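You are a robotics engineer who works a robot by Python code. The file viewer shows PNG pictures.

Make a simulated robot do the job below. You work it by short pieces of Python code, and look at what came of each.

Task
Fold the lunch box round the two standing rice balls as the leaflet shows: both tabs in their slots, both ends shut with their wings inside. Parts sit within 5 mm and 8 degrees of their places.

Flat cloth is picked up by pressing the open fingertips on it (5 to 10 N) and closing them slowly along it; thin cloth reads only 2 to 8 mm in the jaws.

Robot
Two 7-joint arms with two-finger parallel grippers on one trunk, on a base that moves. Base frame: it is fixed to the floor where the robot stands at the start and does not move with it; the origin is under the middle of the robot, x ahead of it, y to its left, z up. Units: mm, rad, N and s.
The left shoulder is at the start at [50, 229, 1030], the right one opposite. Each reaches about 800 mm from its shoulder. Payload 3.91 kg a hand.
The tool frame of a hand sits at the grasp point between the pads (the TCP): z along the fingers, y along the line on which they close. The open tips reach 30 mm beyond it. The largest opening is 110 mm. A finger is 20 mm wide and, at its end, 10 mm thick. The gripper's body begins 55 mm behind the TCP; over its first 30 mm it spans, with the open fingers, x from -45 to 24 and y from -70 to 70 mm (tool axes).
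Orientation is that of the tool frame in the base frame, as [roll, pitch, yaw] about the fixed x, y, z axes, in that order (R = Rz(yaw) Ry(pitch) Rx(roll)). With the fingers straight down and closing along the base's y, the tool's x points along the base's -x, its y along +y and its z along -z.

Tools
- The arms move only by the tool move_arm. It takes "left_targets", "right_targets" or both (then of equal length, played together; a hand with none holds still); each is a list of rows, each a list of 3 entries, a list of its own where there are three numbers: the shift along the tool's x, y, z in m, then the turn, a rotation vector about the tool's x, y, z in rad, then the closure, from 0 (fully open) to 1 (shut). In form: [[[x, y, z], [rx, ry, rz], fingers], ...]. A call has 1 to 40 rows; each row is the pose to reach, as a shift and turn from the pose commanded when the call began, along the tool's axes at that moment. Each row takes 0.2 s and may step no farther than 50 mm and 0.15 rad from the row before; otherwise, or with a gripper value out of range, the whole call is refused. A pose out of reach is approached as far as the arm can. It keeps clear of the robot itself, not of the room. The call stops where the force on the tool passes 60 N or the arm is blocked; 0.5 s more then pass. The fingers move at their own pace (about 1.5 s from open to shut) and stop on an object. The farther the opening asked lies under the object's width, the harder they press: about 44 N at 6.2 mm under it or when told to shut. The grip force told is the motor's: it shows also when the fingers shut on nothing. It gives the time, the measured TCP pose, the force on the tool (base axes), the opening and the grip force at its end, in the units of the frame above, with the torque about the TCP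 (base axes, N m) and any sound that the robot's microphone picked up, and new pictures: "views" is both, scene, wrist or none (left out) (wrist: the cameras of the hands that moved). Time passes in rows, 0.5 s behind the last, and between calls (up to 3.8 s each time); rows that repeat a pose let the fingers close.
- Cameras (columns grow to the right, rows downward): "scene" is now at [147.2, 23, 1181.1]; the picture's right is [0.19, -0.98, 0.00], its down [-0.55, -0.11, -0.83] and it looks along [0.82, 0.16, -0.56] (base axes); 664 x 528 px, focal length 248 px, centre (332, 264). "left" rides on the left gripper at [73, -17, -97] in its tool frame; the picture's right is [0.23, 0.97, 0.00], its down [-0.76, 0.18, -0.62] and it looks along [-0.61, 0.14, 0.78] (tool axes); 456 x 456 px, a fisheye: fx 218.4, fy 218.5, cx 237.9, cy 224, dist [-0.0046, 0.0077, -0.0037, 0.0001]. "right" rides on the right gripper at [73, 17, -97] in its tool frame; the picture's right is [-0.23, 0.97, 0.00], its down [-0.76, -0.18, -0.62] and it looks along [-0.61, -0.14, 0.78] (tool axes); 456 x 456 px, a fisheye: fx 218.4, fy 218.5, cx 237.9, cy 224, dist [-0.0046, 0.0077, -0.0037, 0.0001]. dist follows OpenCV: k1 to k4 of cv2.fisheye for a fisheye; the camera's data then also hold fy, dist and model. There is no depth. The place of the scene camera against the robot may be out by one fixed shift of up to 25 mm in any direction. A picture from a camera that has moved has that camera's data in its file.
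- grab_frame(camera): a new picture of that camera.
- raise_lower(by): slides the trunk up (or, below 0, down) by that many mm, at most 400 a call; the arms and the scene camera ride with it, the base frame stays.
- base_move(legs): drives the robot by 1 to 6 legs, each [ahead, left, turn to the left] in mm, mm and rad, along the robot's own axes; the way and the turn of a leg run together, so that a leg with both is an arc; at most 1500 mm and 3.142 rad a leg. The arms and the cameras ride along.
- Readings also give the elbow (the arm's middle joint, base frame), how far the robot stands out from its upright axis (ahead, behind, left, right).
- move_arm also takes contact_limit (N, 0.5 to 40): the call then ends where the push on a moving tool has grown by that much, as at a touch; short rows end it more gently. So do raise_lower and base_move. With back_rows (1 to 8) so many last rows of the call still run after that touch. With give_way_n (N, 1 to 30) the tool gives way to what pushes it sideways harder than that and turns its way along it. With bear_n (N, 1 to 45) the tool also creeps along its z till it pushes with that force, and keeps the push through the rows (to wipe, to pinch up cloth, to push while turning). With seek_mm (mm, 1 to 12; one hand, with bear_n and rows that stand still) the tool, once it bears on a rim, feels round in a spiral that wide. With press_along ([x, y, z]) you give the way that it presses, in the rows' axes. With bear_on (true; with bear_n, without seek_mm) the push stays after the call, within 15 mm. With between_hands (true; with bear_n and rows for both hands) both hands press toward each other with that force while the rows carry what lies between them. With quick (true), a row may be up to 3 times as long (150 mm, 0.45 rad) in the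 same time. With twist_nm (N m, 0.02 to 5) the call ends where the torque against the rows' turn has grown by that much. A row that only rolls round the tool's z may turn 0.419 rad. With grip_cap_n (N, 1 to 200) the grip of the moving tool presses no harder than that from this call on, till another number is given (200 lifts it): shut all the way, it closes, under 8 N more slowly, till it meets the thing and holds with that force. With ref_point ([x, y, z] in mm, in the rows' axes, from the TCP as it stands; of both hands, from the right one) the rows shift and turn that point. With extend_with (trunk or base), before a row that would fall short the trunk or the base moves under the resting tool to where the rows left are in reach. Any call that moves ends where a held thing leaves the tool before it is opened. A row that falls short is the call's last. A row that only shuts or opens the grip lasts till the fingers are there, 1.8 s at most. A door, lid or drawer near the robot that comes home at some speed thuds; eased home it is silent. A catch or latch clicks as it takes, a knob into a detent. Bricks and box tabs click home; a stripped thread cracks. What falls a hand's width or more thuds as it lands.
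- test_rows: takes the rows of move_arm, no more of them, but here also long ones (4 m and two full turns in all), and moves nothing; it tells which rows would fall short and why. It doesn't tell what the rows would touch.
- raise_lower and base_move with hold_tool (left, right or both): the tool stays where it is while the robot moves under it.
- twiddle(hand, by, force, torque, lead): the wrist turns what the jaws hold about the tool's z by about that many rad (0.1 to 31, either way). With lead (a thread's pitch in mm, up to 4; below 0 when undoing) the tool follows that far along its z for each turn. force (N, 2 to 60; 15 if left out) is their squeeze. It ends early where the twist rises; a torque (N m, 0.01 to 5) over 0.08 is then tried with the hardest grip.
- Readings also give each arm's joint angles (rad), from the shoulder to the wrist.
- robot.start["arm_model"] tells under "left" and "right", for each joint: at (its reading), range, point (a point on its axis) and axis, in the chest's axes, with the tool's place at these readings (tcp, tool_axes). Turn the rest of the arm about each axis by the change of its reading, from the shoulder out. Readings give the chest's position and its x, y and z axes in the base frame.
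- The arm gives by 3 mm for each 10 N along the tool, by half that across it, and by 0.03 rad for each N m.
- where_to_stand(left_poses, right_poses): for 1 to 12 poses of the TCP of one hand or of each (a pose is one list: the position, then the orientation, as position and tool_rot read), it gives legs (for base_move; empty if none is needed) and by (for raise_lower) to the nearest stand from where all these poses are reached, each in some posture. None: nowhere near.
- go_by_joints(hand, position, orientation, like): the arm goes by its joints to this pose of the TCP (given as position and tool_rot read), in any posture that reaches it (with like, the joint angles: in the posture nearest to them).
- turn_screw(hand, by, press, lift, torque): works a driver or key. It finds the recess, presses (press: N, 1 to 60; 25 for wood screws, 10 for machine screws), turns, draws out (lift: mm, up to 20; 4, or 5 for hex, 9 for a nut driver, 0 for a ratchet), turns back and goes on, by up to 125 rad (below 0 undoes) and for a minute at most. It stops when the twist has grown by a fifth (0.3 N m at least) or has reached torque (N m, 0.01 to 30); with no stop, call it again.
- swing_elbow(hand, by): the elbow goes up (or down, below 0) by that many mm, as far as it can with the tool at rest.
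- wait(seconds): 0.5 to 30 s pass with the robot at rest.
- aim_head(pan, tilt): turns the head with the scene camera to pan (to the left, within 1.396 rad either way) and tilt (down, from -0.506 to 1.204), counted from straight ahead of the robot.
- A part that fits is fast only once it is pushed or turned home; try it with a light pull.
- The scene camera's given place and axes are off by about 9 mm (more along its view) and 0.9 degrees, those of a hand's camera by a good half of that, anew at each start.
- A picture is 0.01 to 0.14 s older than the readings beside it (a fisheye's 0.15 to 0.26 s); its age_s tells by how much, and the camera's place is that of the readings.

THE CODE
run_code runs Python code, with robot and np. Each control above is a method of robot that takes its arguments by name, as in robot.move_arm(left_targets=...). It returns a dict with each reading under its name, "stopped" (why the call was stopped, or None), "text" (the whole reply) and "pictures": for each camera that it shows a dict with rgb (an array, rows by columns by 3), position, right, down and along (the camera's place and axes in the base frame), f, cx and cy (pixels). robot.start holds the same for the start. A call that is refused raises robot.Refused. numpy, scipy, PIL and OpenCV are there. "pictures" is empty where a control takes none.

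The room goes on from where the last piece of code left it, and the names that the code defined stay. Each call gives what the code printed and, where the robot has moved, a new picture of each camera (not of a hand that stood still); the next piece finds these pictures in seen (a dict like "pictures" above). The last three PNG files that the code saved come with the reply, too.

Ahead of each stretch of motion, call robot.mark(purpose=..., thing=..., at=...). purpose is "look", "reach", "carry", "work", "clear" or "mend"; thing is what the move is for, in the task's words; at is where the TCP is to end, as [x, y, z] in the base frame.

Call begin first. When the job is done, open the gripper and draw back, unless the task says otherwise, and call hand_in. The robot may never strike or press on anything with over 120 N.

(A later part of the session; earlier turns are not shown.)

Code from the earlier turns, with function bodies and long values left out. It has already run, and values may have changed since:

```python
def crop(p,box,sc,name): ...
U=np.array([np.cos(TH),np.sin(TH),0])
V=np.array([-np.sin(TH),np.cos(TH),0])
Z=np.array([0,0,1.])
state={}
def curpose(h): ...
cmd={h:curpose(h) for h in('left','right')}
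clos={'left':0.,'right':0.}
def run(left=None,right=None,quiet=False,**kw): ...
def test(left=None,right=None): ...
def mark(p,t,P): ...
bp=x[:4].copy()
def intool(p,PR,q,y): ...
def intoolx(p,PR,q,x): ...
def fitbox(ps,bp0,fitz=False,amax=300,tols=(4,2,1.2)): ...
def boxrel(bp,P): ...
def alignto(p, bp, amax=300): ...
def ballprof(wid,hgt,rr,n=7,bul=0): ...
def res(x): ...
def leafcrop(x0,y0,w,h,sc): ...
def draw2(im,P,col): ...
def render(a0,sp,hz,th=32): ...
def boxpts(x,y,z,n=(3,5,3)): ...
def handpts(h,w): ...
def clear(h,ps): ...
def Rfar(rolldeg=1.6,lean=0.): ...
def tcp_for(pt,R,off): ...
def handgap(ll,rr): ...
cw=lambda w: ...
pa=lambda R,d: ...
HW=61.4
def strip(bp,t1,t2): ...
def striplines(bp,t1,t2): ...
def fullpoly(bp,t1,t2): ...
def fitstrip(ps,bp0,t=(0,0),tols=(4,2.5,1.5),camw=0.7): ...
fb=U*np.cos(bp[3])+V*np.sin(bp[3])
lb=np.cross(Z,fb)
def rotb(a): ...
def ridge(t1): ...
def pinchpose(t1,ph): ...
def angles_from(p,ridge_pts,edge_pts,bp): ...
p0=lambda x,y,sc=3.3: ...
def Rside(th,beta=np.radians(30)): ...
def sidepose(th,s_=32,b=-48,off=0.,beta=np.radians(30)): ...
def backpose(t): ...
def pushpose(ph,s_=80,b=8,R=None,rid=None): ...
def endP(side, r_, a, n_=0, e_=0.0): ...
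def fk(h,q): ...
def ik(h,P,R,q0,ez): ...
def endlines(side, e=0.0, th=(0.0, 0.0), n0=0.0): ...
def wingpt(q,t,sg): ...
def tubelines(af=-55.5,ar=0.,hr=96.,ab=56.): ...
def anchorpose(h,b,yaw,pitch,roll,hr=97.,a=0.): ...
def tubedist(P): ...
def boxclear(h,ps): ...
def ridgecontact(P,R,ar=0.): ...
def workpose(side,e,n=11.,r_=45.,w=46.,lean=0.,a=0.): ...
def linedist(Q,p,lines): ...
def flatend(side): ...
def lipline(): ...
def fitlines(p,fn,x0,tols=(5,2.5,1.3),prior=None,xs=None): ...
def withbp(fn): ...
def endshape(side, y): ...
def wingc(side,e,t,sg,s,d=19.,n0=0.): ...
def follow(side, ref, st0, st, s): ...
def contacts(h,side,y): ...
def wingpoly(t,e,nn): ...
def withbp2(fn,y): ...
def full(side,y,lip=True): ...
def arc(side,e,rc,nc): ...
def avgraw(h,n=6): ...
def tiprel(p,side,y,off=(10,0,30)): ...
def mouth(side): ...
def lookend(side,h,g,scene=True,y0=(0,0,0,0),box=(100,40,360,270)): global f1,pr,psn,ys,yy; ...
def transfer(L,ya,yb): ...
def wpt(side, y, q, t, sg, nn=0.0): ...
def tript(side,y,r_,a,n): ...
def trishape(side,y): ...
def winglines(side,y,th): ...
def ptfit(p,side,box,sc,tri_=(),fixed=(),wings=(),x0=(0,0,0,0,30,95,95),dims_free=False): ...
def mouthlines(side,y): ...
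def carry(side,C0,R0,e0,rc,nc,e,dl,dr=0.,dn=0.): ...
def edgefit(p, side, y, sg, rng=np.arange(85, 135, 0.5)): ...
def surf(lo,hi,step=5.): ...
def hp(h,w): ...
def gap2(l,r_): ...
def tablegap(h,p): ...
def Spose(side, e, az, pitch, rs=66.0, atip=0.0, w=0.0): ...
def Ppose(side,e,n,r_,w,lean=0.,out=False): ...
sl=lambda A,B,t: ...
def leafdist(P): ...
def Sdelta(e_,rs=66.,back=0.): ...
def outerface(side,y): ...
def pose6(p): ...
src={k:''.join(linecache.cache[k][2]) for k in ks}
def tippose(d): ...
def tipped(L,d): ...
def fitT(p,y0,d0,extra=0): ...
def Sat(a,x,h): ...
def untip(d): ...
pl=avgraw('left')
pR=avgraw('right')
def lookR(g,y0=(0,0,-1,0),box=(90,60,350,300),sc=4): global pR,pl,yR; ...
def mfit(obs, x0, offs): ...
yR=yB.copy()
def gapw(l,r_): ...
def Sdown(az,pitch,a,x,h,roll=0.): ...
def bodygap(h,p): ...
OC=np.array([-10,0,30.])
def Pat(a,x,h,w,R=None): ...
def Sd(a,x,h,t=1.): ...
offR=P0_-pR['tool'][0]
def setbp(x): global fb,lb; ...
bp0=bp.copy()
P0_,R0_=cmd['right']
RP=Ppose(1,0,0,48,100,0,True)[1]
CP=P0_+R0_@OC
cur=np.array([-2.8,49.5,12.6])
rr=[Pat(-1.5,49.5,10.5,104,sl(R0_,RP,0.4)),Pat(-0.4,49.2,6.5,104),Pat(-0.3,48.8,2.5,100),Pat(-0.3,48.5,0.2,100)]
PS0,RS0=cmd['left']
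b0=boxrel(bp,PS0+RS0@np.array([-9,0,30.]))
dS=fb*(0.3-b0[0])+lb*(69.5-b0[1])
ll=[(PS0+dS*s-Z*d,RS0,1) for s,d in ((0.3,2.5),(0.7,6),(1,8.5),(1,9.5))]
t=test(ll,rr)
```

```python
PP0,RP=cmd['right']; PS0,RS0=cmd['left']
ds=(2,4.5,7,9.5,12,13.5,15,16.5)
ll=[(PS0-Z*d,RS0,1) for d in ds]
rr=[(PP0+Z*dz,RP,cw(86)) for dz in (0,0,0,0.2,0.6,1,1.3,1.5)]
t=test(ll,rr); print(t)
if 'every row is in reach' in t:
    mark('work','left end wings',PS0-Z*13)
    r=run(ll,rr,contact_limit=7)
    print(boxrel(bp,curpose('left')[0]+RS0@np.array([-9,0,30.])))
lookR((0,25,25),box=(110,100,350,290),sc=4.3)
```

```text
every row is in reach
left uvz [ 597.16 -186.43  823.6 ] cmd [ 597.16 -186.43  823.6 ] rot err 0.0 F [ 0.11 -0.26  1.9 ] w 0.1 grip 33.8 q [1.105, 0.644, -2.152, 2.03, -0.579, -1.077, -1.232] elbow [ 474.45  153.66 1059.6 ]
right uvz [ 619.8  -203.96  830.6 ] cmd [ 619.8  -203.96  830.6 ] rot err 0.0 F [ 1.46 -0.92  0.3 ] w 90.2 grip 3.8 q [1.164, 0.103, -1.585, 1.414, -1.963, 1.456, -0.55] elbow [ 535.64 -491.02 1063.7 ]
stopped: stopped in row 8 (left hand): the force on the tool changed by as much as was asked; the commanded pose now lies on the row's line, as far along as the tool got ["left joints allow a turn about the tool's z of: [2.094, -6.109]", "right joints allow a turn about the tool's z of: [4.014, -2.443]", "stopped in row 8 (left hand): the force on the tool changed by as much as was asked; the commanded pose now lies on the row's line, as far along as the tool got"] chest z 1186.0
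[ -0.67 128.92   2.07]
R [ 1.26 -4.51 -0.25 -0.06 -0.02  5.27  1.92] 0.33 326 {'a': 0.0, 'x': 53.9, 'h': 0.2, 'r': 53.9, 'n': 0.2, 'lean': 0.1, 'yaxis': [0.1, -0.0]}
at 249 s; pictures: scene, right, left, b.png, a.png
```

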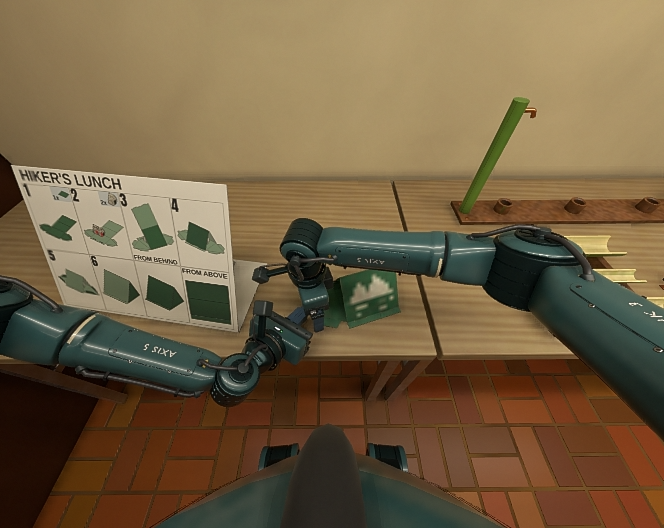

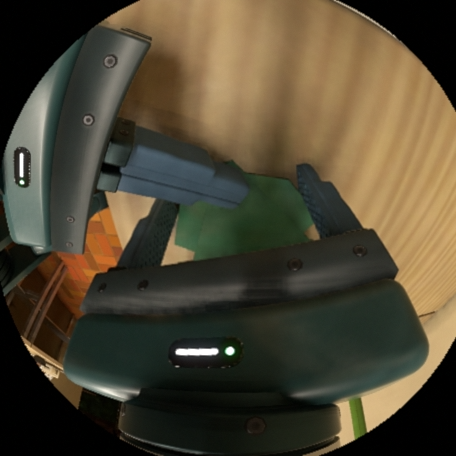

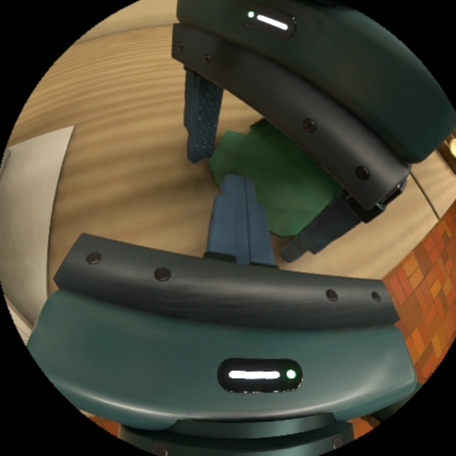

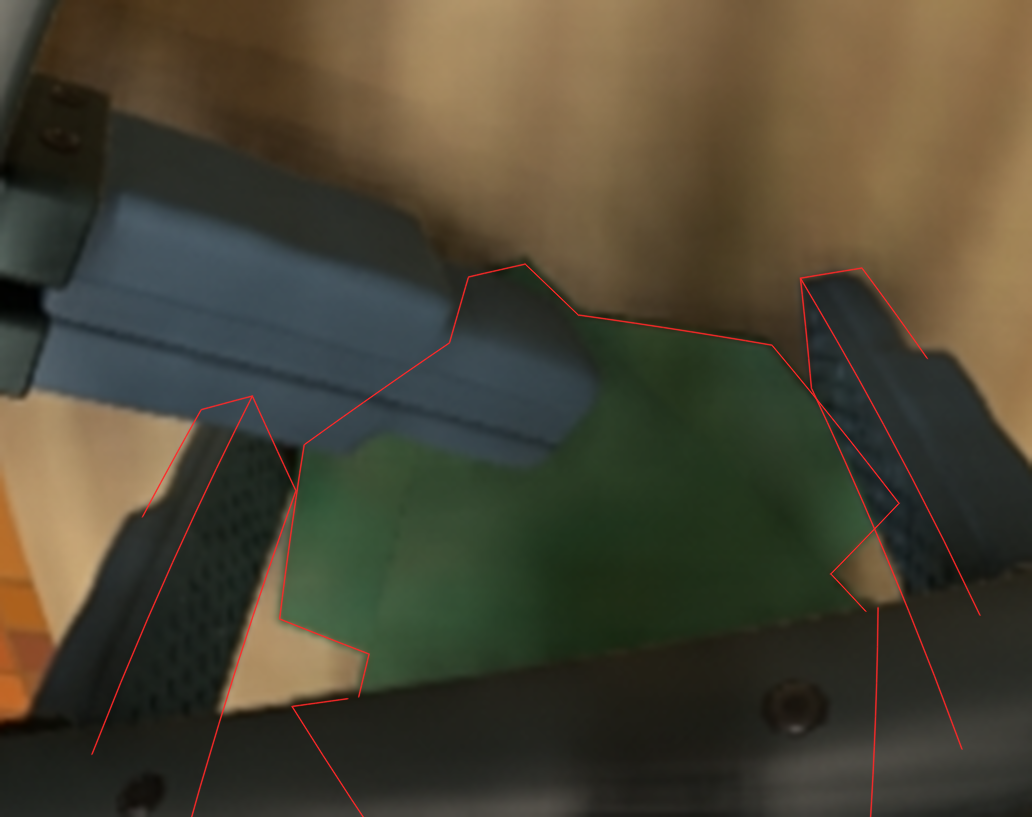

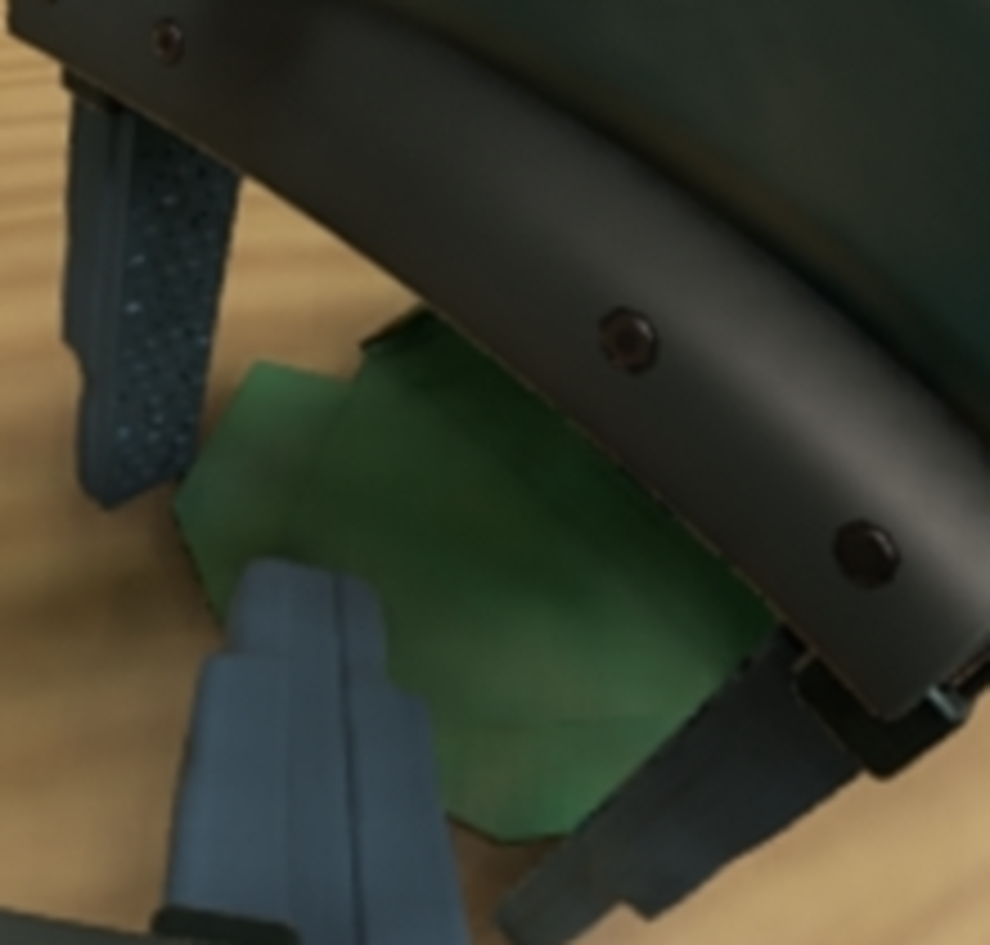

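```python
for i in range(30,62):
    k='code%d'%i; s=src.get(k,'')
    if 'run(' in s and ('bear' in s or 'edge' in s): print('#####',k); print(s[:900])
```

```text
##### code51

sync(); P,R=cmd['left']
mark('work','floor of the box',P-Z*3)
r=run(left=[(P,R,cw(95))],quiet=True)
r=run(left=[(P-Z*1.5,R,cw(95))]+[(P-Z*1.5,R,cw(95))]*6,bear_n=10,press_along=[float(a) for a in R.T@(-Z)],bear_on=True)
sync('right')
Tf=tcp_for(boxP(bp,278+4,-31,-1),Rf,(0,54.85,30))
mark('reach','back wall of the box',Tf)
ps=pathposes('right',[(Tf+Z*5,Rf,0)],vmax=12)+[(Tf+Z*z,Rf,0) for z in np.arange(4,-5.1,-1)]
r=run(right=ps,contact_limit=2.5)
print(r['left_ft_force'])
P,R=curpose('right'); print('pad edge',boxrel(bp,P+R@np.array([0,54.85,30])),'near',boxrel(bp,P+R@np.array([0,-54.85,30])))
R10=fix(avgframe('right'),'right'); crop(R10,(270,110,380,220),9,'a.png')

##### code52

sync('right'); P,R=cmd['right']
mark('work','back wall of the box',P-fb*5)
pa=lambda R,d:[float(a) for a in R.T@d]
ps=[(P-fb*min(3.5,0.9*(i+1))-Z*0.5,R,0) for i in range(10)]
r=run(right=ps,bear_n=4,press_along=pa(R,-fb))
print(uv(r['left_ft_force']),r['right_torque'])
P,R=curpose('right'); print('pad edge',boxrel(bp,P+R@np.array([0,54.85,30])))
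R10=fix(avgframe('right'),'right'); crop(R10,(270,110,380,220),9,'a.png')

##### code53

sync('right'); P,R=cmd['right']
hs=[0.7,1.5,2.5,3.5,5,6.5,8,10,12,14,16,18,20,22,24]
ps=[(P+Z*h-fb*(112-np.sqrt(112**2-h*h))*0.8,R,0) for h in hs]
mark('work','back wall of the box',ps[-1][0])
r=run(right=ps,bear_n=4,press_along=pa(R,-fb))
print(uv(r['left_ft_force']),r['right_torque'])
P,R=curpose('right'); print('pad edge',boxrel(bp,P+R@np.array([0,54.85,30])))
R10=fix(avgframe('right'),'right'); overlay(R10,OL,(0,10,380,290),3.5,'a.png');

##### code56

bp[:2]=[654.8,-265.8]; fb=U*np.cos(bp[3])+V*np.sin(bp[3]); lb=np.cross(Z,fb)
OL=[np.r_[boxP(bp,o[:,0],o[:,1]),boxP(bp,o[:1,0],o[:1,1])]]
sync(); P,R=cmd['left']
mark('work','floor of the box',P)
r=run(left=[(P,R,clos['left'])]*4,bear_n=20,press_along=pa(R,-Z),bear_on=True)
Tf=tcp_for(boxP(bp,278+4,-31,-1),Rf,(0,54.85,30))
mark('mend','back wall of the box',Tf)
ps=pathposes('right',[(Tf+Z*5,Rf,0)],vmax=10)+[(Tf+Z*z,Rf,0) for z in np.arange(4,-5.1,-1)]
r=run(right=ps,contact_limit=3)
P,R=cmd['right']; print('pad edge',boxrel(bp,P+R@np.array([0,54.85,30])),'near',boxrel(bp,P+R@np.array([0,-54.85,30])))
ps=[(P-fb*min(3,1.0*(i+1))-Z*1.0,R,0) for i in range(9)]
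r=run(right=ps,bear_n=9,press_along=pa(R,-fb))
print(uv(r['left_ft_force']),r['right_torque'])
P,R=curpose('right'); print('pad edge',boxrel(bp,P+R@np.array([0,54.85,30])))
R11=fix(avgframe('right'),'right'); crop(R11,(270,110,380,220)
##### code57

sync('right'); P,R=cmd['right']; E0=P+R@np.array([0,54.85,30])
hs=[1,2.5,4.5,7,10,14,18,22,27,32,37,42,45]
ps=[]
for h in hs:
    ph=np.radians(16)*np.clip((h-3)/30,0,1)
    Rn=Rot.from_rotvec(fb*ph).as_matrix()@R   # fingers lean to the left, wrist to the right
    ps.append((tcp_for(E0+Z*h-fb*(112-np.sqrt(112**2-h*h)),Rn,(0,54.85,30)),Rn,0))
print(uv(ps[-1][1][:,2]*100),test(right=ps))
mark('work','back wall of the box',ps[-1][0])
r=run(right=ps,bear_n=9,press_along=pa(R,-fb))
print(uv(r['left_ft_force']),r['right_torque'])
P,R=curpose('right'); print('pad edge',boxrel(bp,P+R@np.array([0,54.85,30])))
R12=fix(avgframe('right'),'right'); overlay(R12,OL,(0,0,380,290),3.5,'a.png');

##### code58

sync('right'); P,R=cmd['right']
th0=np.arcsin(44.5/112)
ps=[]
for i,t in enumerate(np.linspace(th0,np.radians(58),10)[1:]):
    ps.append((P+Z*112*(np.sin(t)-np.sin(th0))+fb*(112*(np.cos(t)-np.cos(th0))-min(1.5,0.5*(i+1))),R,0))
mark('work','back wall of the box',ps[-1][0])
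r=run(right=ps,bear_n=5,press_along=pa(R,-fb))
P,R=curpose('right'); print('pad edge',boxrel(bp,P+R@np.array([0,54.85,30])))
R13=fix(avgframe('right'),'right'); overlay(R13,OL+striplines(bp,0,np.radians(58)),(0,0,400,310),3.3,'a.png');

##### code59

sync('right'); P,R=cmd['right']
seq=[(-3,1.5,110),(-7,3,110),(-11,4,110),(-14,4,106),(-15,4,98),(-15.5,3,88),(-16,2,78),(-16.5,0,68)]
ps=[(P+fb*a+Z*h,R,cw(w)) for a,h,w in seq]
mark('reach','front wall of the box',P-fb*16-Z*14)
r=run(right=ps,contact_limit=8)
P,R=curpose('right'); w=r['right_width']; print('pad edge',boxrel(bp,P+R@np.array([0,w/2,30])))
R14=fix(avgframe('right'),'right'); overlay(R14,OL+striplines(bp,0,np.radians(70)),(0,0,400,310),3.3,'a.png');

##### code60

sync('right'); P,R=cmd['right']; q0=boxrel(bp,P); print(q0)
da=166.5-q0[0]
seq=[(0.3,-1,60),(0.6,-4,44),(1,-8,28),(1,-11,14),(1,-12,8),(1,-12,0),(1,-12,0)]
ps=[(P+fb*da*a+Z*h,R,cw(w)) for a,h,w in seq]
mark('reach','front wall of the box',ps[-1][0])
r=run(right=ps,grip_cap_n=15)
P,R=curpose('right'); w=r['right_width']; print('pad edge',boxrel(bp,P+R@np.array([0,w/2,30])),r['right_torque'])
R15=fix(avgframe('right'),'right'); overlay(R15,OL+striplines(bp,0,np.radians(90)),(0,0,400,310),3.3,'a.png');
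at 249 s; pictures: none, as the robot has not moved
```

```python
setbp(bp0+np.array([yR[0],yR[1],0,np.radians(yR[3])])); bp0=bp.copy(); print(bp)
PS0,RS0=cmd['left']
mark('work','left end',PS0)
r=run([(PS0-Z*d,RS0,1) for d in (1,2,2,2,2)],None,bear_n=17,press_along=pa(RS0,-Z),bear_on=True); print(r['left_torque'])
PP0,RP=cmd['right']
mark('work','left end wings',PP0-Z*1.7)
r=run(None,[(PP0-Z*d,RP,clos['right']) for d in (0.8,1.6,2.4,3.2,4.0)],contact_limit=3.5)
print(state['left_ft_force'])
lookR((0,2,2),box=(110,100,350,290),sc=4.3)
```

```text
[ 660.69 -323.89  800.7     0.32]
left uvz [ 599.99 -185.87  823.1 ] cmd [ 599.99 -185.87  823.1 ] rot err 0.0 F [-0.04 -0.09 16.2 ] w 0.1 grip 34.2 q [1.094, 0.641, -2.149, 2.018, -0.599, -1.079, -1.227] elbow [ 469.63  151.42 1056.7 ]
stopped: None ["left joints allow a turn about the tool's z of: [2.094, -6.283]"] chest z 1185.3
[-0.03, -0.38, 0.01]
right uvz [ 619.65 -203.79  830.6 ] cmd [ 619.65 -203.79  830.6 ] rot err 0.0 F [-0.26  0.43  0.  ] w 90.2 grip 3.1 q [1.162, 0.101, -1.587, 1.41, -1.963, 1.454, -0.553] elbow [ 536.81 -487.39 1065.2 ]
stopped: stopped in row 4 (right hand): the force on the tool changed by as much as was asked; the commanded pose now lies on the row's line, as far along as the tool got ["right joints allow a turn about the tool's z of: [4.014, -2.443]", "stopped in row 4 (right hand): the force on the tool changed by as much as was asked; the commanded pose now lies on the row's line, as far along as the tool got"] chest z 1185.2
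[0.1, -0.2, 15.6]
R [-0.15 -0.13 -0.27 -0.12 -0.01  5.82  1.87] 0.35 331 {'a': -0.1, 'x': 54.1, 'h': 0.3, 'r': 54.1, 'n': 0.3, 'lean': 0.1, 'yaxis': [0.2, -0.0]}
at 251 s; pictures: scene, b.png, a.png
```

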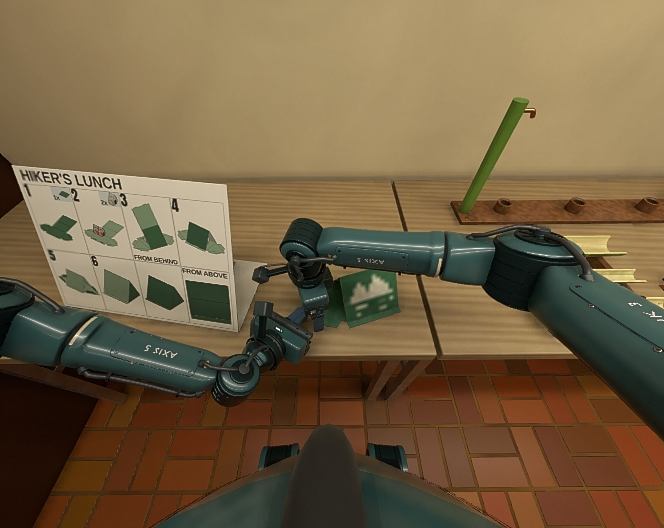

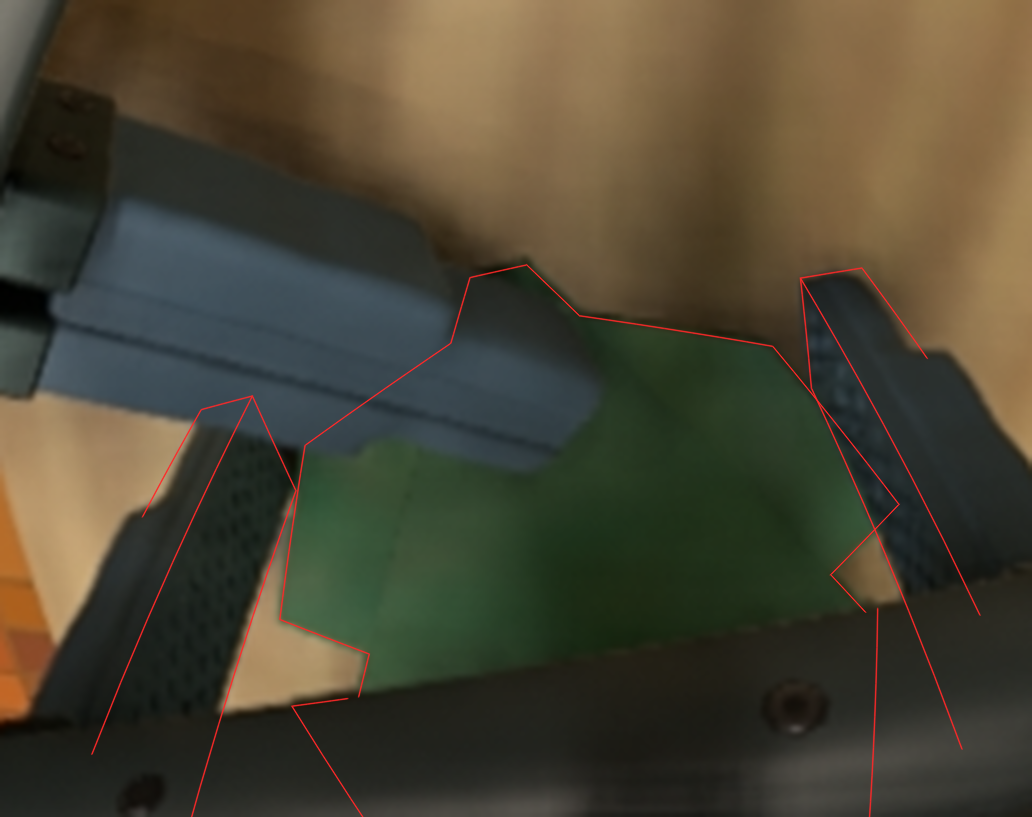

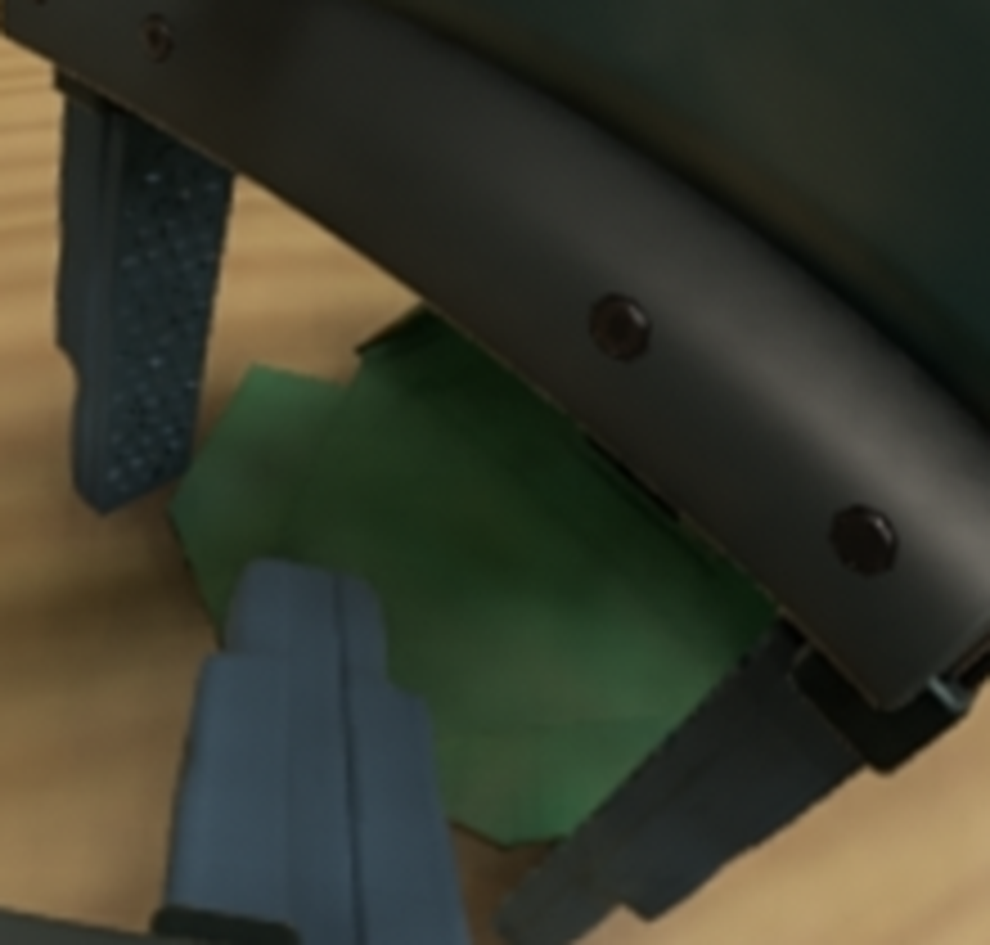

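```python
PP0,RP=cmd['right']
mark('work','left end wings',PP0-Z*1.5)
r=run(None,[(PP0-Z*d,RP,clos['right']) for d in (1,2,3,4,5,6)],contact_limit=9)
print(state['left_ft_force'])
pl0=pl
lookR((0,2,2),box=(110,100,350,290),sc=4.3)
crop(pl,(175,130,245,190),14,'/tmp/a.png')
```

```text
right uvz [ 619.75 -203.83  830.6 ] cmd [ 619.75 -203.83  830.6 ] rot err 0.0 F [-1.46 -0.91  1.3 ] w 90.1 grip 2.8 q [1.164, 0.101, -1.587, 1.408, -1.962, 1.454, -0.553] elbow [ 536.81 -487.39 1065.2 ]
stopped: stopped in row 6 (right hand): the force on the tool changed by as much as was asked; the commanded pose now lies on the row's line, as far along as the tool got ["right joints allow a turn about the tool's z of: [4.014, -2.443]", "stopped in row 6 (right hand): the force on the tool changed by as much as was asked; the commanded pose now lies on the row's line, as far along as the tool got"] chest z 1185.2
[0.0, 0.2, 16.1]
R [-0.01 -0.03 -0.35 -0.05  0.17  5.9   1.87] 0.33 328 {'a': -0.0, 'x': 54.0, 'h': 0.3, 'r': 54.0, 'n': 0.1, 'lean': 0.1, 'yaxis': [0.1, -0.0]}
at 253 s; pictures: scene, b.png, a.png
```

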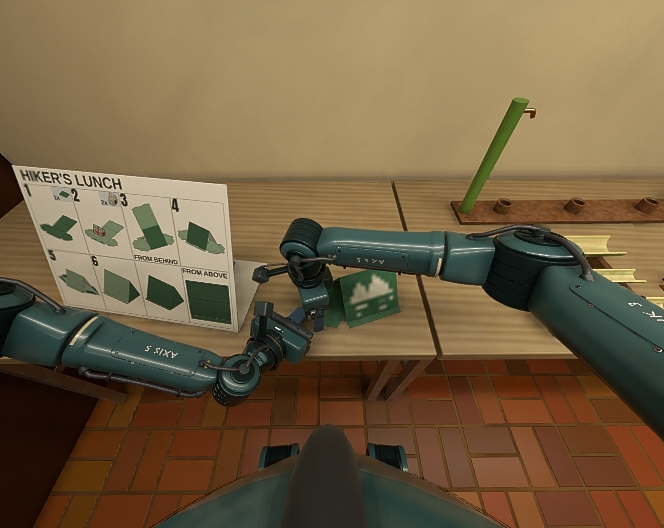

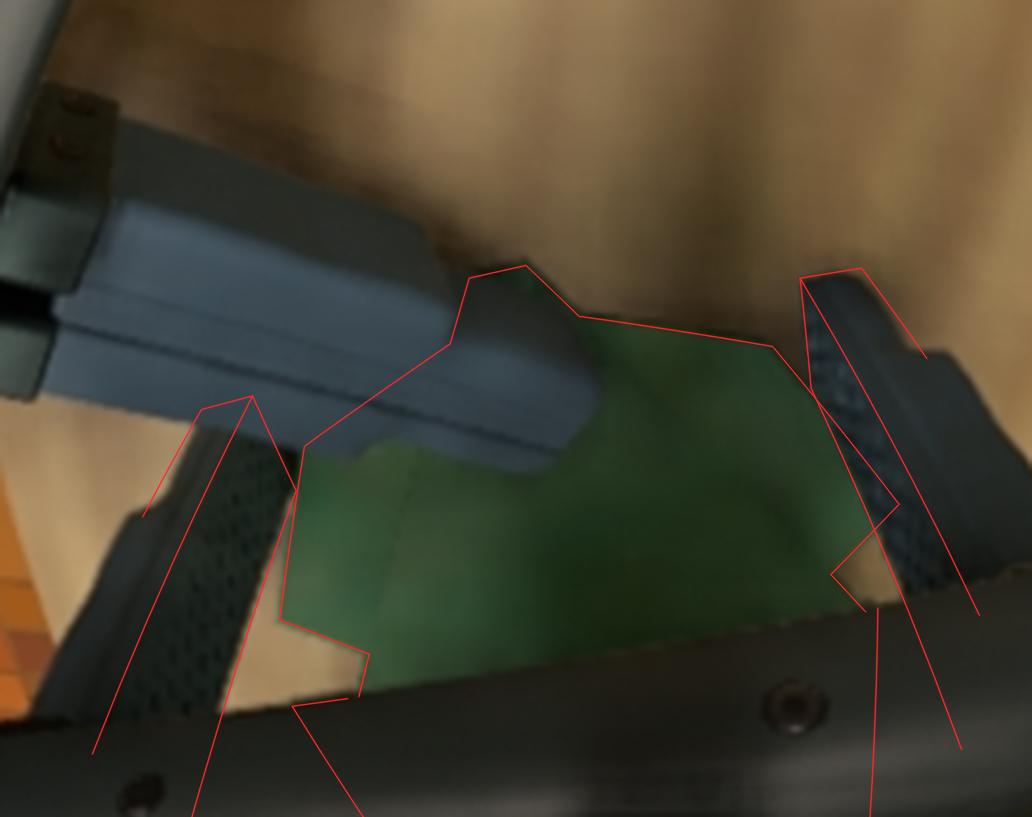

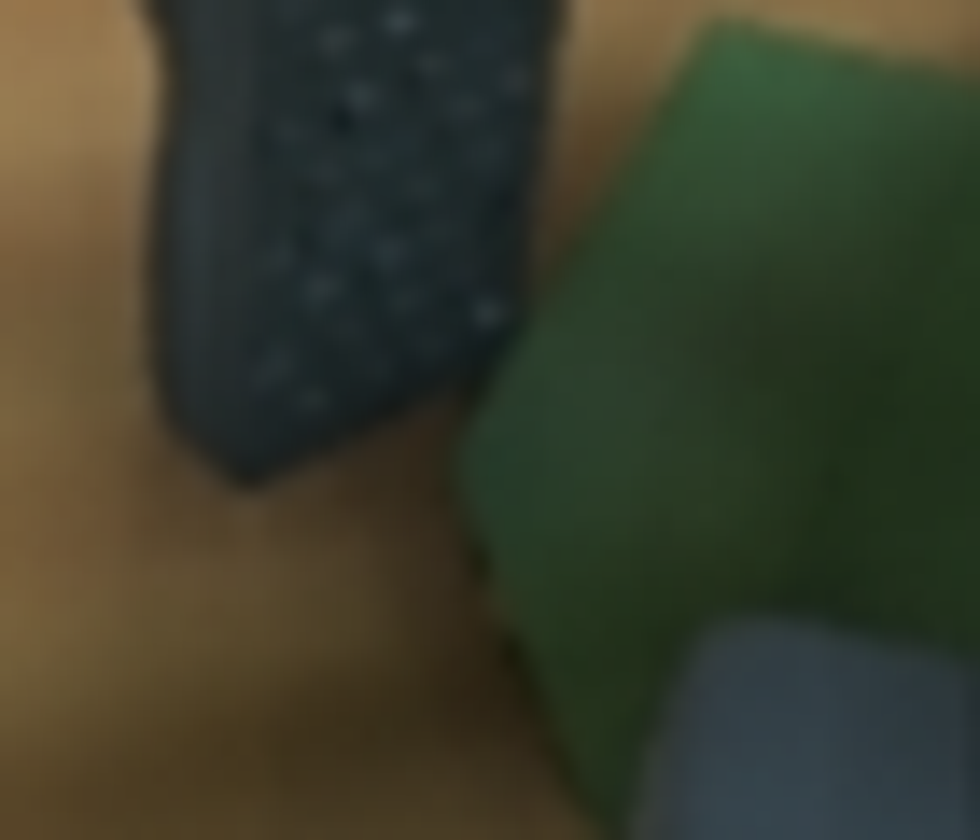

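```python
PP0,RP=cmd['right']
seq=((0,0,82),(0,0,82),(0.3,0,82),(1.2,0,82),(2.5,0,82),(4,0.2,82),(6,0.6,82),(8.3,1.2,78),(10.8,2.1,78),(13,3.3,74),(14.5,4.8,74),(14.3,7,70),(12.8,9.6,64.5),(11.2,11.4,64.5),(10.6,12,64.5))
rr=[(PP0+Z*dz-lb*dx,RP,cw(w)) for dz,dx,w in seq]
Sn=(*pl['tool'],1.); offR=PP0-pR['tool'][0]
t=test(None,rr); print(t,[float(gapw(Sn,(b[0]-offR,b[1],b[2]))[0]) for b in rr[::2]],boxclear('right',rr).round())
if 'every row is in reach' in t:
    mark('work','left end wings',rr[-1][0])
    r=run(None,rr,grip_cap_n=10)
print(state['left_ft_force'])
lookR((0,85,85),box=(110,100,350,290),sc=4.3)
```

```text
every row is in reach [13.5, 13.5, 13.5, 14.0, 13.6, 14.0, 13.8, 15.7] [21. 21. 21. 21. 21. 20. 20. 19. 18. 17. 16. 14. 11.  9.  9.]
right uvz [ 623.77 -215.86  841.6 ] cmd [ 623.55 -215.21  841.2 ] rot err 0.3 F [-1.45  1.46  0.3 ] w 61.9 grip 0.2 q [1.183, 0.138, -1.574, 1.449, -1.946, 1.473, -0.553] elbow [ 535.56 -503.85 1067.8 ]
stopped: None ["right joints allow a turn about the tool's z of: [4.014, -2.443]"] chest z 1185.2
[-1.3, 0.5, 17.5]
R [ 0.24 -4.34 -3.71  1.25 -4.79 89.55 82.27] 0.59 318 {'a': 3.1, 'x': 47.3, 'h': 15.6, 'r': 45.8, 'n': 19.5, 'lean': 0.1, 'yaxis': [-1.4, -0.1]}
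at 257 s; pictures: scene, right, b.png, a.png
```

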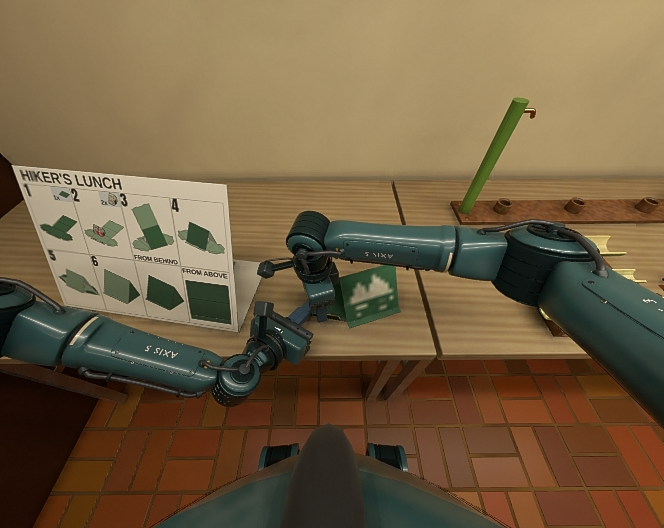

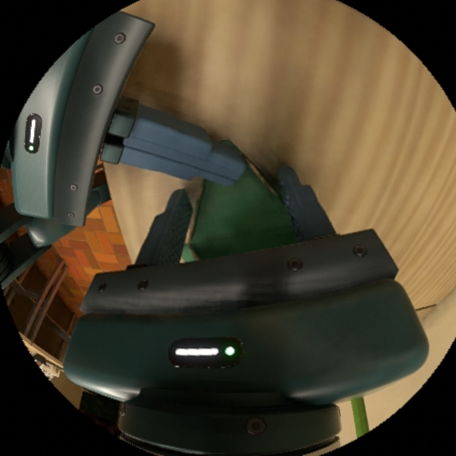

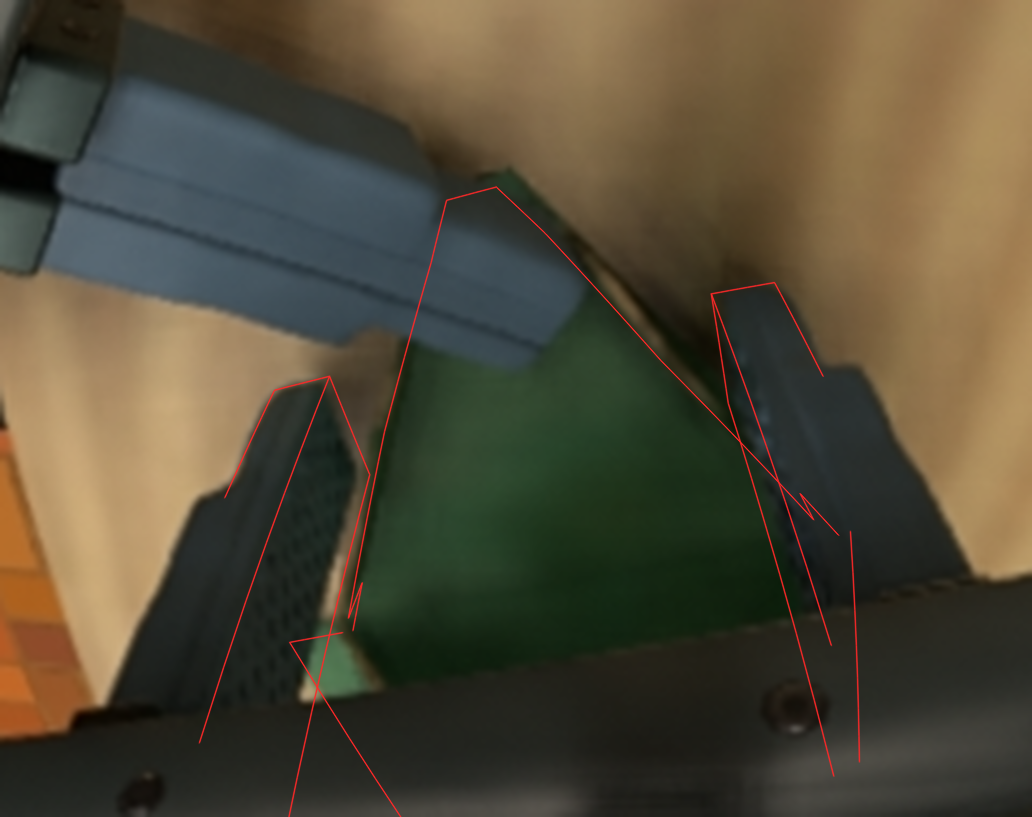

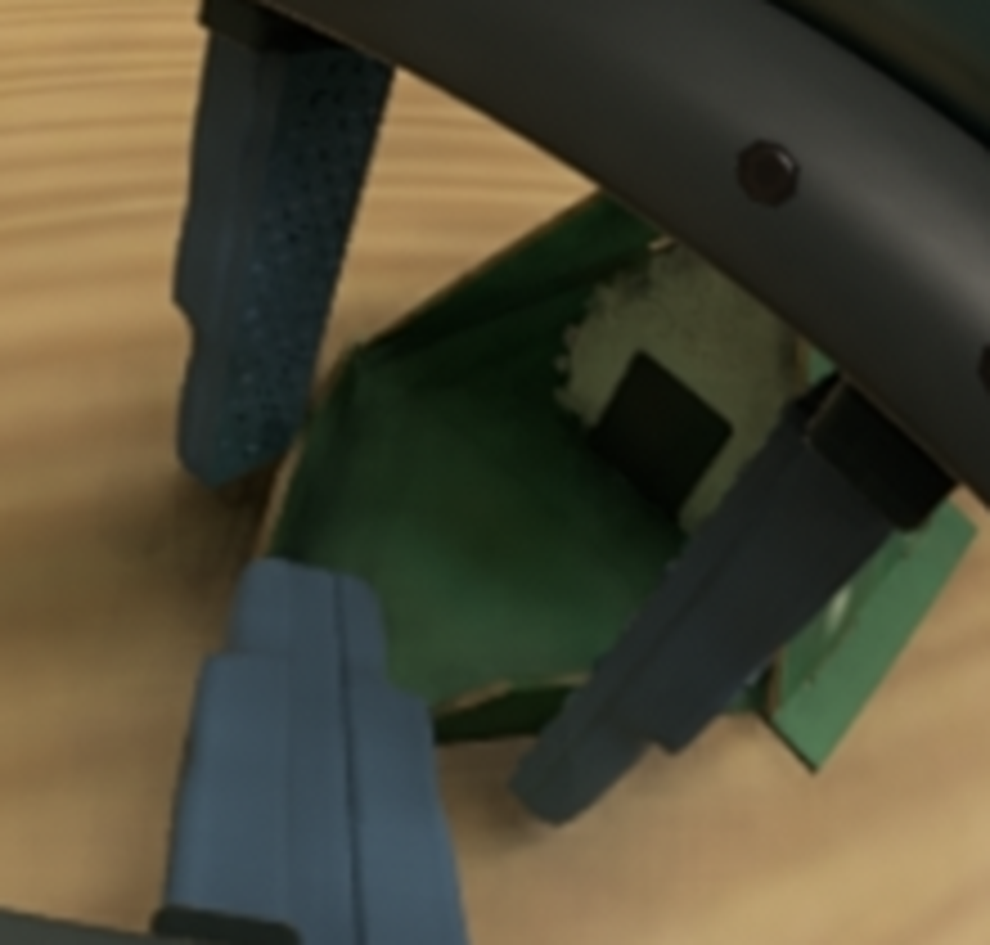

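```python
bp[2]=802.4; setbp(bp.copy()); bp0=bp.copy()
OFF={'L':np.array([0.,0,-5.3,0.6]),'R':np.array([0,0,-2.2,0])}
PS0,RS0=cmd['left']; OT=np.array([9,0,30.])
Ps,Rs=pl['tool']; s0=boxrel(bp,Ps+Rs@OT); s0[1]-=HW; s1=boxrel(bp,PS0+RS0@OT); s1[1]-=HW; print(s0,s1)
RS=Spose(1,0,42,22)[1]; TS=PS0+RS0@OT; scur=np.array([s0[0],s0[1],16.3-3.5])
def Sat(a,x,h,R=None):
    R=RS if R is None else R
    return (TS+fb*(a-scur[0])+lb*(x-scur[1])+Z*(h-scur[2])-R@OT,R,1.)
a_,x_=scur[:2]
ll=[Sat(a_,x_,17.5,RS0),Sat(a_-2,x_+3,21,RS0),Sat(a_-8,x_+10,24,sl(RS0,RS,0.25)),Sat(a_-15,x_+18,25.5,sl(RS0,RS,0.7)),Sat(-13.5,88.5,25.5)]
PP0,RP=cmd['right']; CP=PP0+RP@OC; rc,nc=42.,9.5
def Pcar(CP,e0,e,w,rc,nc,dr=0.,dn=0.,da=0.,db=0.): return (CP-arc(1,e0,rc,nc)+arc(1,e,rc-dr,nc+dn)+fb*da+lb*db-RP@OC,RP,cw(w))
w0=110*(1-clos['right'])
rr=[(PP0,RP,cw(w0))]*5+[Pcar(CP,0,e_,w0,rc,nc,dr,dn) for e_,dr,dn in ((1.5,0,0),(5,0.2,0.1),(10,0.5,0.3),(16,0.8,0.5),(22,1.1,0.7),(27,1.4,0.9),(30.5,1.5,1),(32,1.5,1))]
ll+=[ll[-1]]*(len(rr)-len(ll))
t=test(ll,rr); print(t,[float(gapw(a,(b[0]-offR,b[1],b[2]))[0]) for a,b in zip(ll[::2],rr[::2])],boxclear('right',rr).round(),[round(bodygap('left',(p[0]+Z*-3.5,p[1],1))-1.6,1) for p in ll[:5]])
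if 'every row is in reach' in t:
    mark('work','left end',rr[-1][0])
    r=run(ll,rr)
pl=avgraw('left'); pR=avgraw('right'); BR2=(150,120,330,270); crop(pR,BR2,5.5,'/tmp/b.png'); BL2=(200,70,400,250); crop(pl,BL2,5,'/tmp/a.png')
```

```text
[ 4.78 66.99 13.36] [ 7.2  65.85 17.01]
every row is in reach [16.2, 22.3, 23.1, 24.0, 27.4, 32.1, 34.5] [ 9.  9.  9.  9.  9.  8.  7.  7.  8. 11. 14. 16. 17.] [np.float64(2.4), np.float64(6.0), np.float64(9.2), np.float64(10.3), np.float64(9.8)]
left uvz [ 600.7  -187.02  822.6 ] cmd [ 600.7  -187.02  822.6 ] rot err 0.0 F [ 0.7 -0.4  2.5] w 0.1 grip 34.5 q [1.093, 0.642, -2.147, 2.018, -0.604, -1.079, -1.227] elbow [ 469.63  151.42 1056.7 ]
right uvz [ 623.86 -215.9   841.7 ] cmd [ 623.86 -215.9   841.7 ] rot err 0.0 F [-0.4  0.6  0.2] w 67.4 grip 0.0 q [1.185, 0.138, -1.574, 1.452, -1.946, 1.475, -0.55] elbow [ 537.6  -500.47 1066.1 ]
stopped: stopped in row 2 (right hand): the held thing left the tool; the commanded pose is now the measured one ["left joints allow a turn about the tool's z of: [2.094, -6.283]", "right joints allow a turn about the tool's z of: [4.014, -2.443]", 'stopped in row 2 (right hand): the held thing left the tool; the commanded pose is now the measured one'] chest z 1185.5
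at 257 s; pictures: scene, right, b.png, a.png
```

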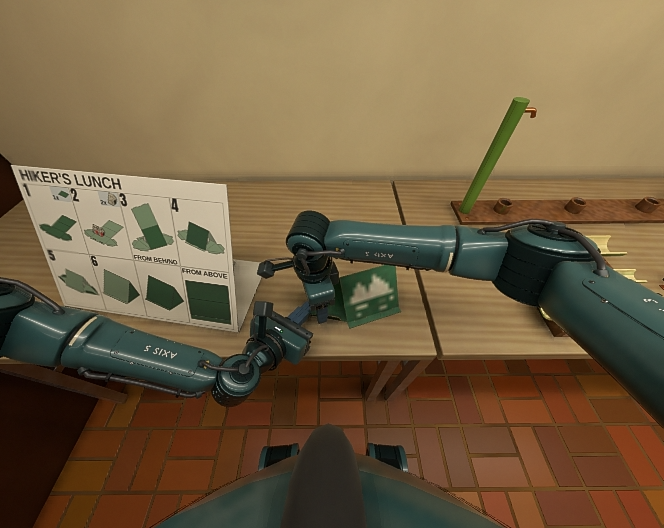

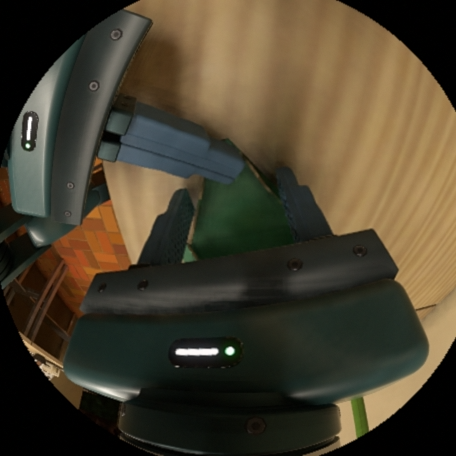

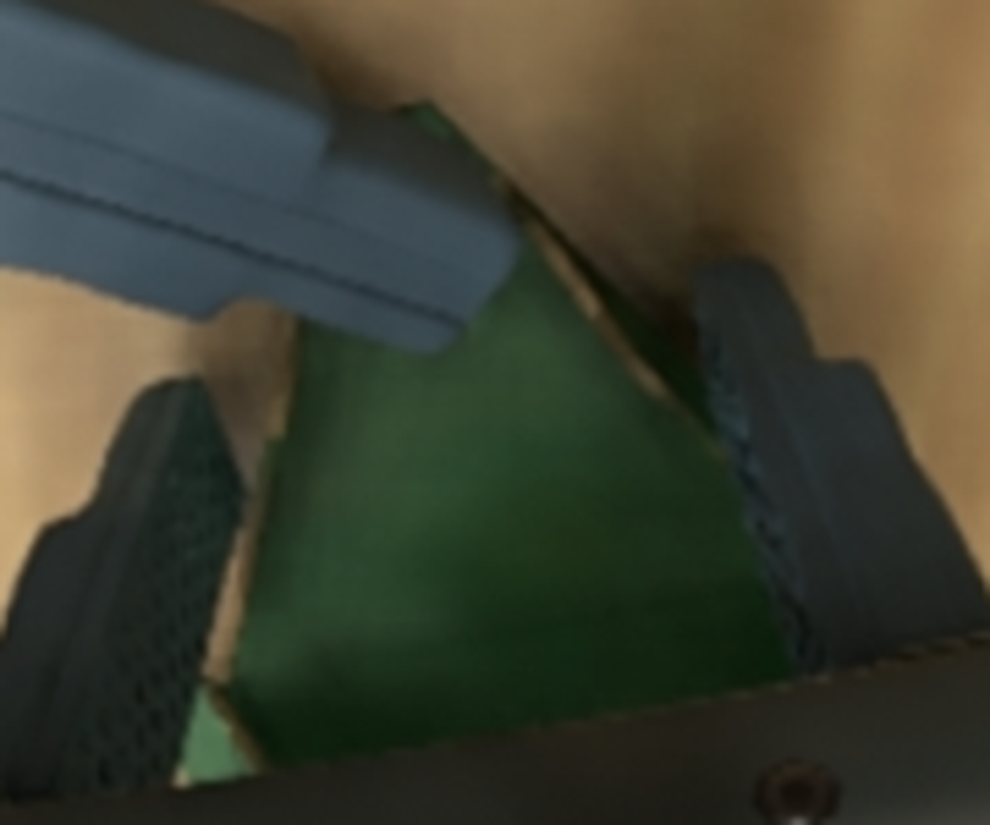

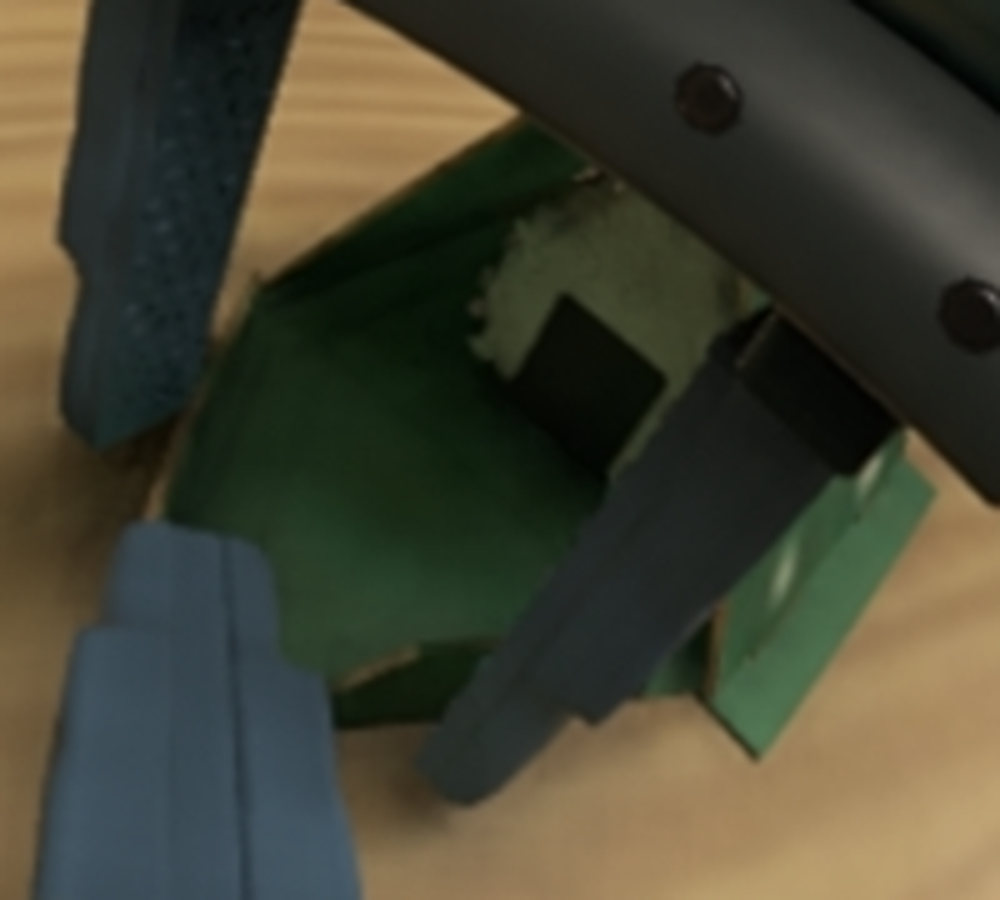

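```python
PS0,RS0=cmd['left']; TS=PS0+RS0@OT; scur=np.array([5.5,66.5,16.3])
a_,x_=scur[:2]
ll=[Sat(a_,x_,16.3,RS0),Sat(a_-0.5,x_+0.5,18,RS0),Sat(a_-3,x_+4,21,RS0),Sat(a_-9,x_+11,24,sl(RS0,RS,0.3)),Sat(a_-15.5,x_+18.5,25.3,sl(RS0,RS,0.75)),Sat(-13.5,88.5,25.5)]
PP0,RP=cmd['right']; CP=PP0+RP@OC+Z*0.5; rc,nc=42.,10.; w0=62.5
rr=[(PP0+Z*0.5,RP,cw(w0))]*6+[Pcar(CP,0,e_,w0,rc,nc,dr,dn) for e_,dr,dn in ((1.5,0,0),(5,0.2,0.1),(10,0.5,0.2),(16,0.8,0.3),(22,1.1,0.4),(27,1.4,0.5),(30.5,1.5,0.5),(32,1.5,0.5))]
ll+=[ll[-1]]*(len(rr)-len(ll))
offR=PP0-pR['tool'][0]
t=test(ll,rr); print(t,[float(gapw(a,(b[0]-offR,b[1],b[2]))[0]) for a,b in zip(ll[::2],rr[::2])],boxclear('right',rr).round())
if 'every row is in reach' in t:
    mark('work','left end',rr[-1][0])
    r=run(ll,rr,grip_cap_n=200)
pl=avgraw('left'); pR=avgraw('right'); BR2=(150,120,330,270); crop(pR,BR2,5.5,'/tmp/b.png'); BL2=(200,50,400,230); crop(pl,BL2,5,'/tmp/a.png')
```

```text
every row is in reach [14.6, 16.0, 20.8, 21.1, 23.3, 27.7, 31.9] [ 8.  8.  8.  8.  8.  8.  8.  7.  6.  9. 12. 15. 17. 17.]
left uvz [ 574.77 -170.42  829.5 ] cmd [ 575.76 -171.94  831.06] rot err 0.3 F [-0.51 -0.44  0.3 ] w 0.1 grip 34.5 q [1.066, 0.721, -2.171, 2.096, -0.7, -1.094, -1.201] elbow [ 453.59  170.78 1060.7 ]
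right uvz [ 629.15 -228.56  861.7 ] cmd [ 628.05 -228.44  862.57] rot err 0.3 F [-0.75 -0.23  0.9 ] w 60.9 grip 1.0 q [1.216, 0.182, -1.55, 1.501, -1.916, 1.503, -0.557] elbow [ 540.98 -513.54 1080.2 ]
stopped: None ["left joints allow a turn about the tool's z of: [2.094, -6.283]", "right joints allow a turn about the tool's z of: [4.014, -2.443]"] chest z 1185.7
at 262 s; pictures: scene, right, left, b.png, a.png
```

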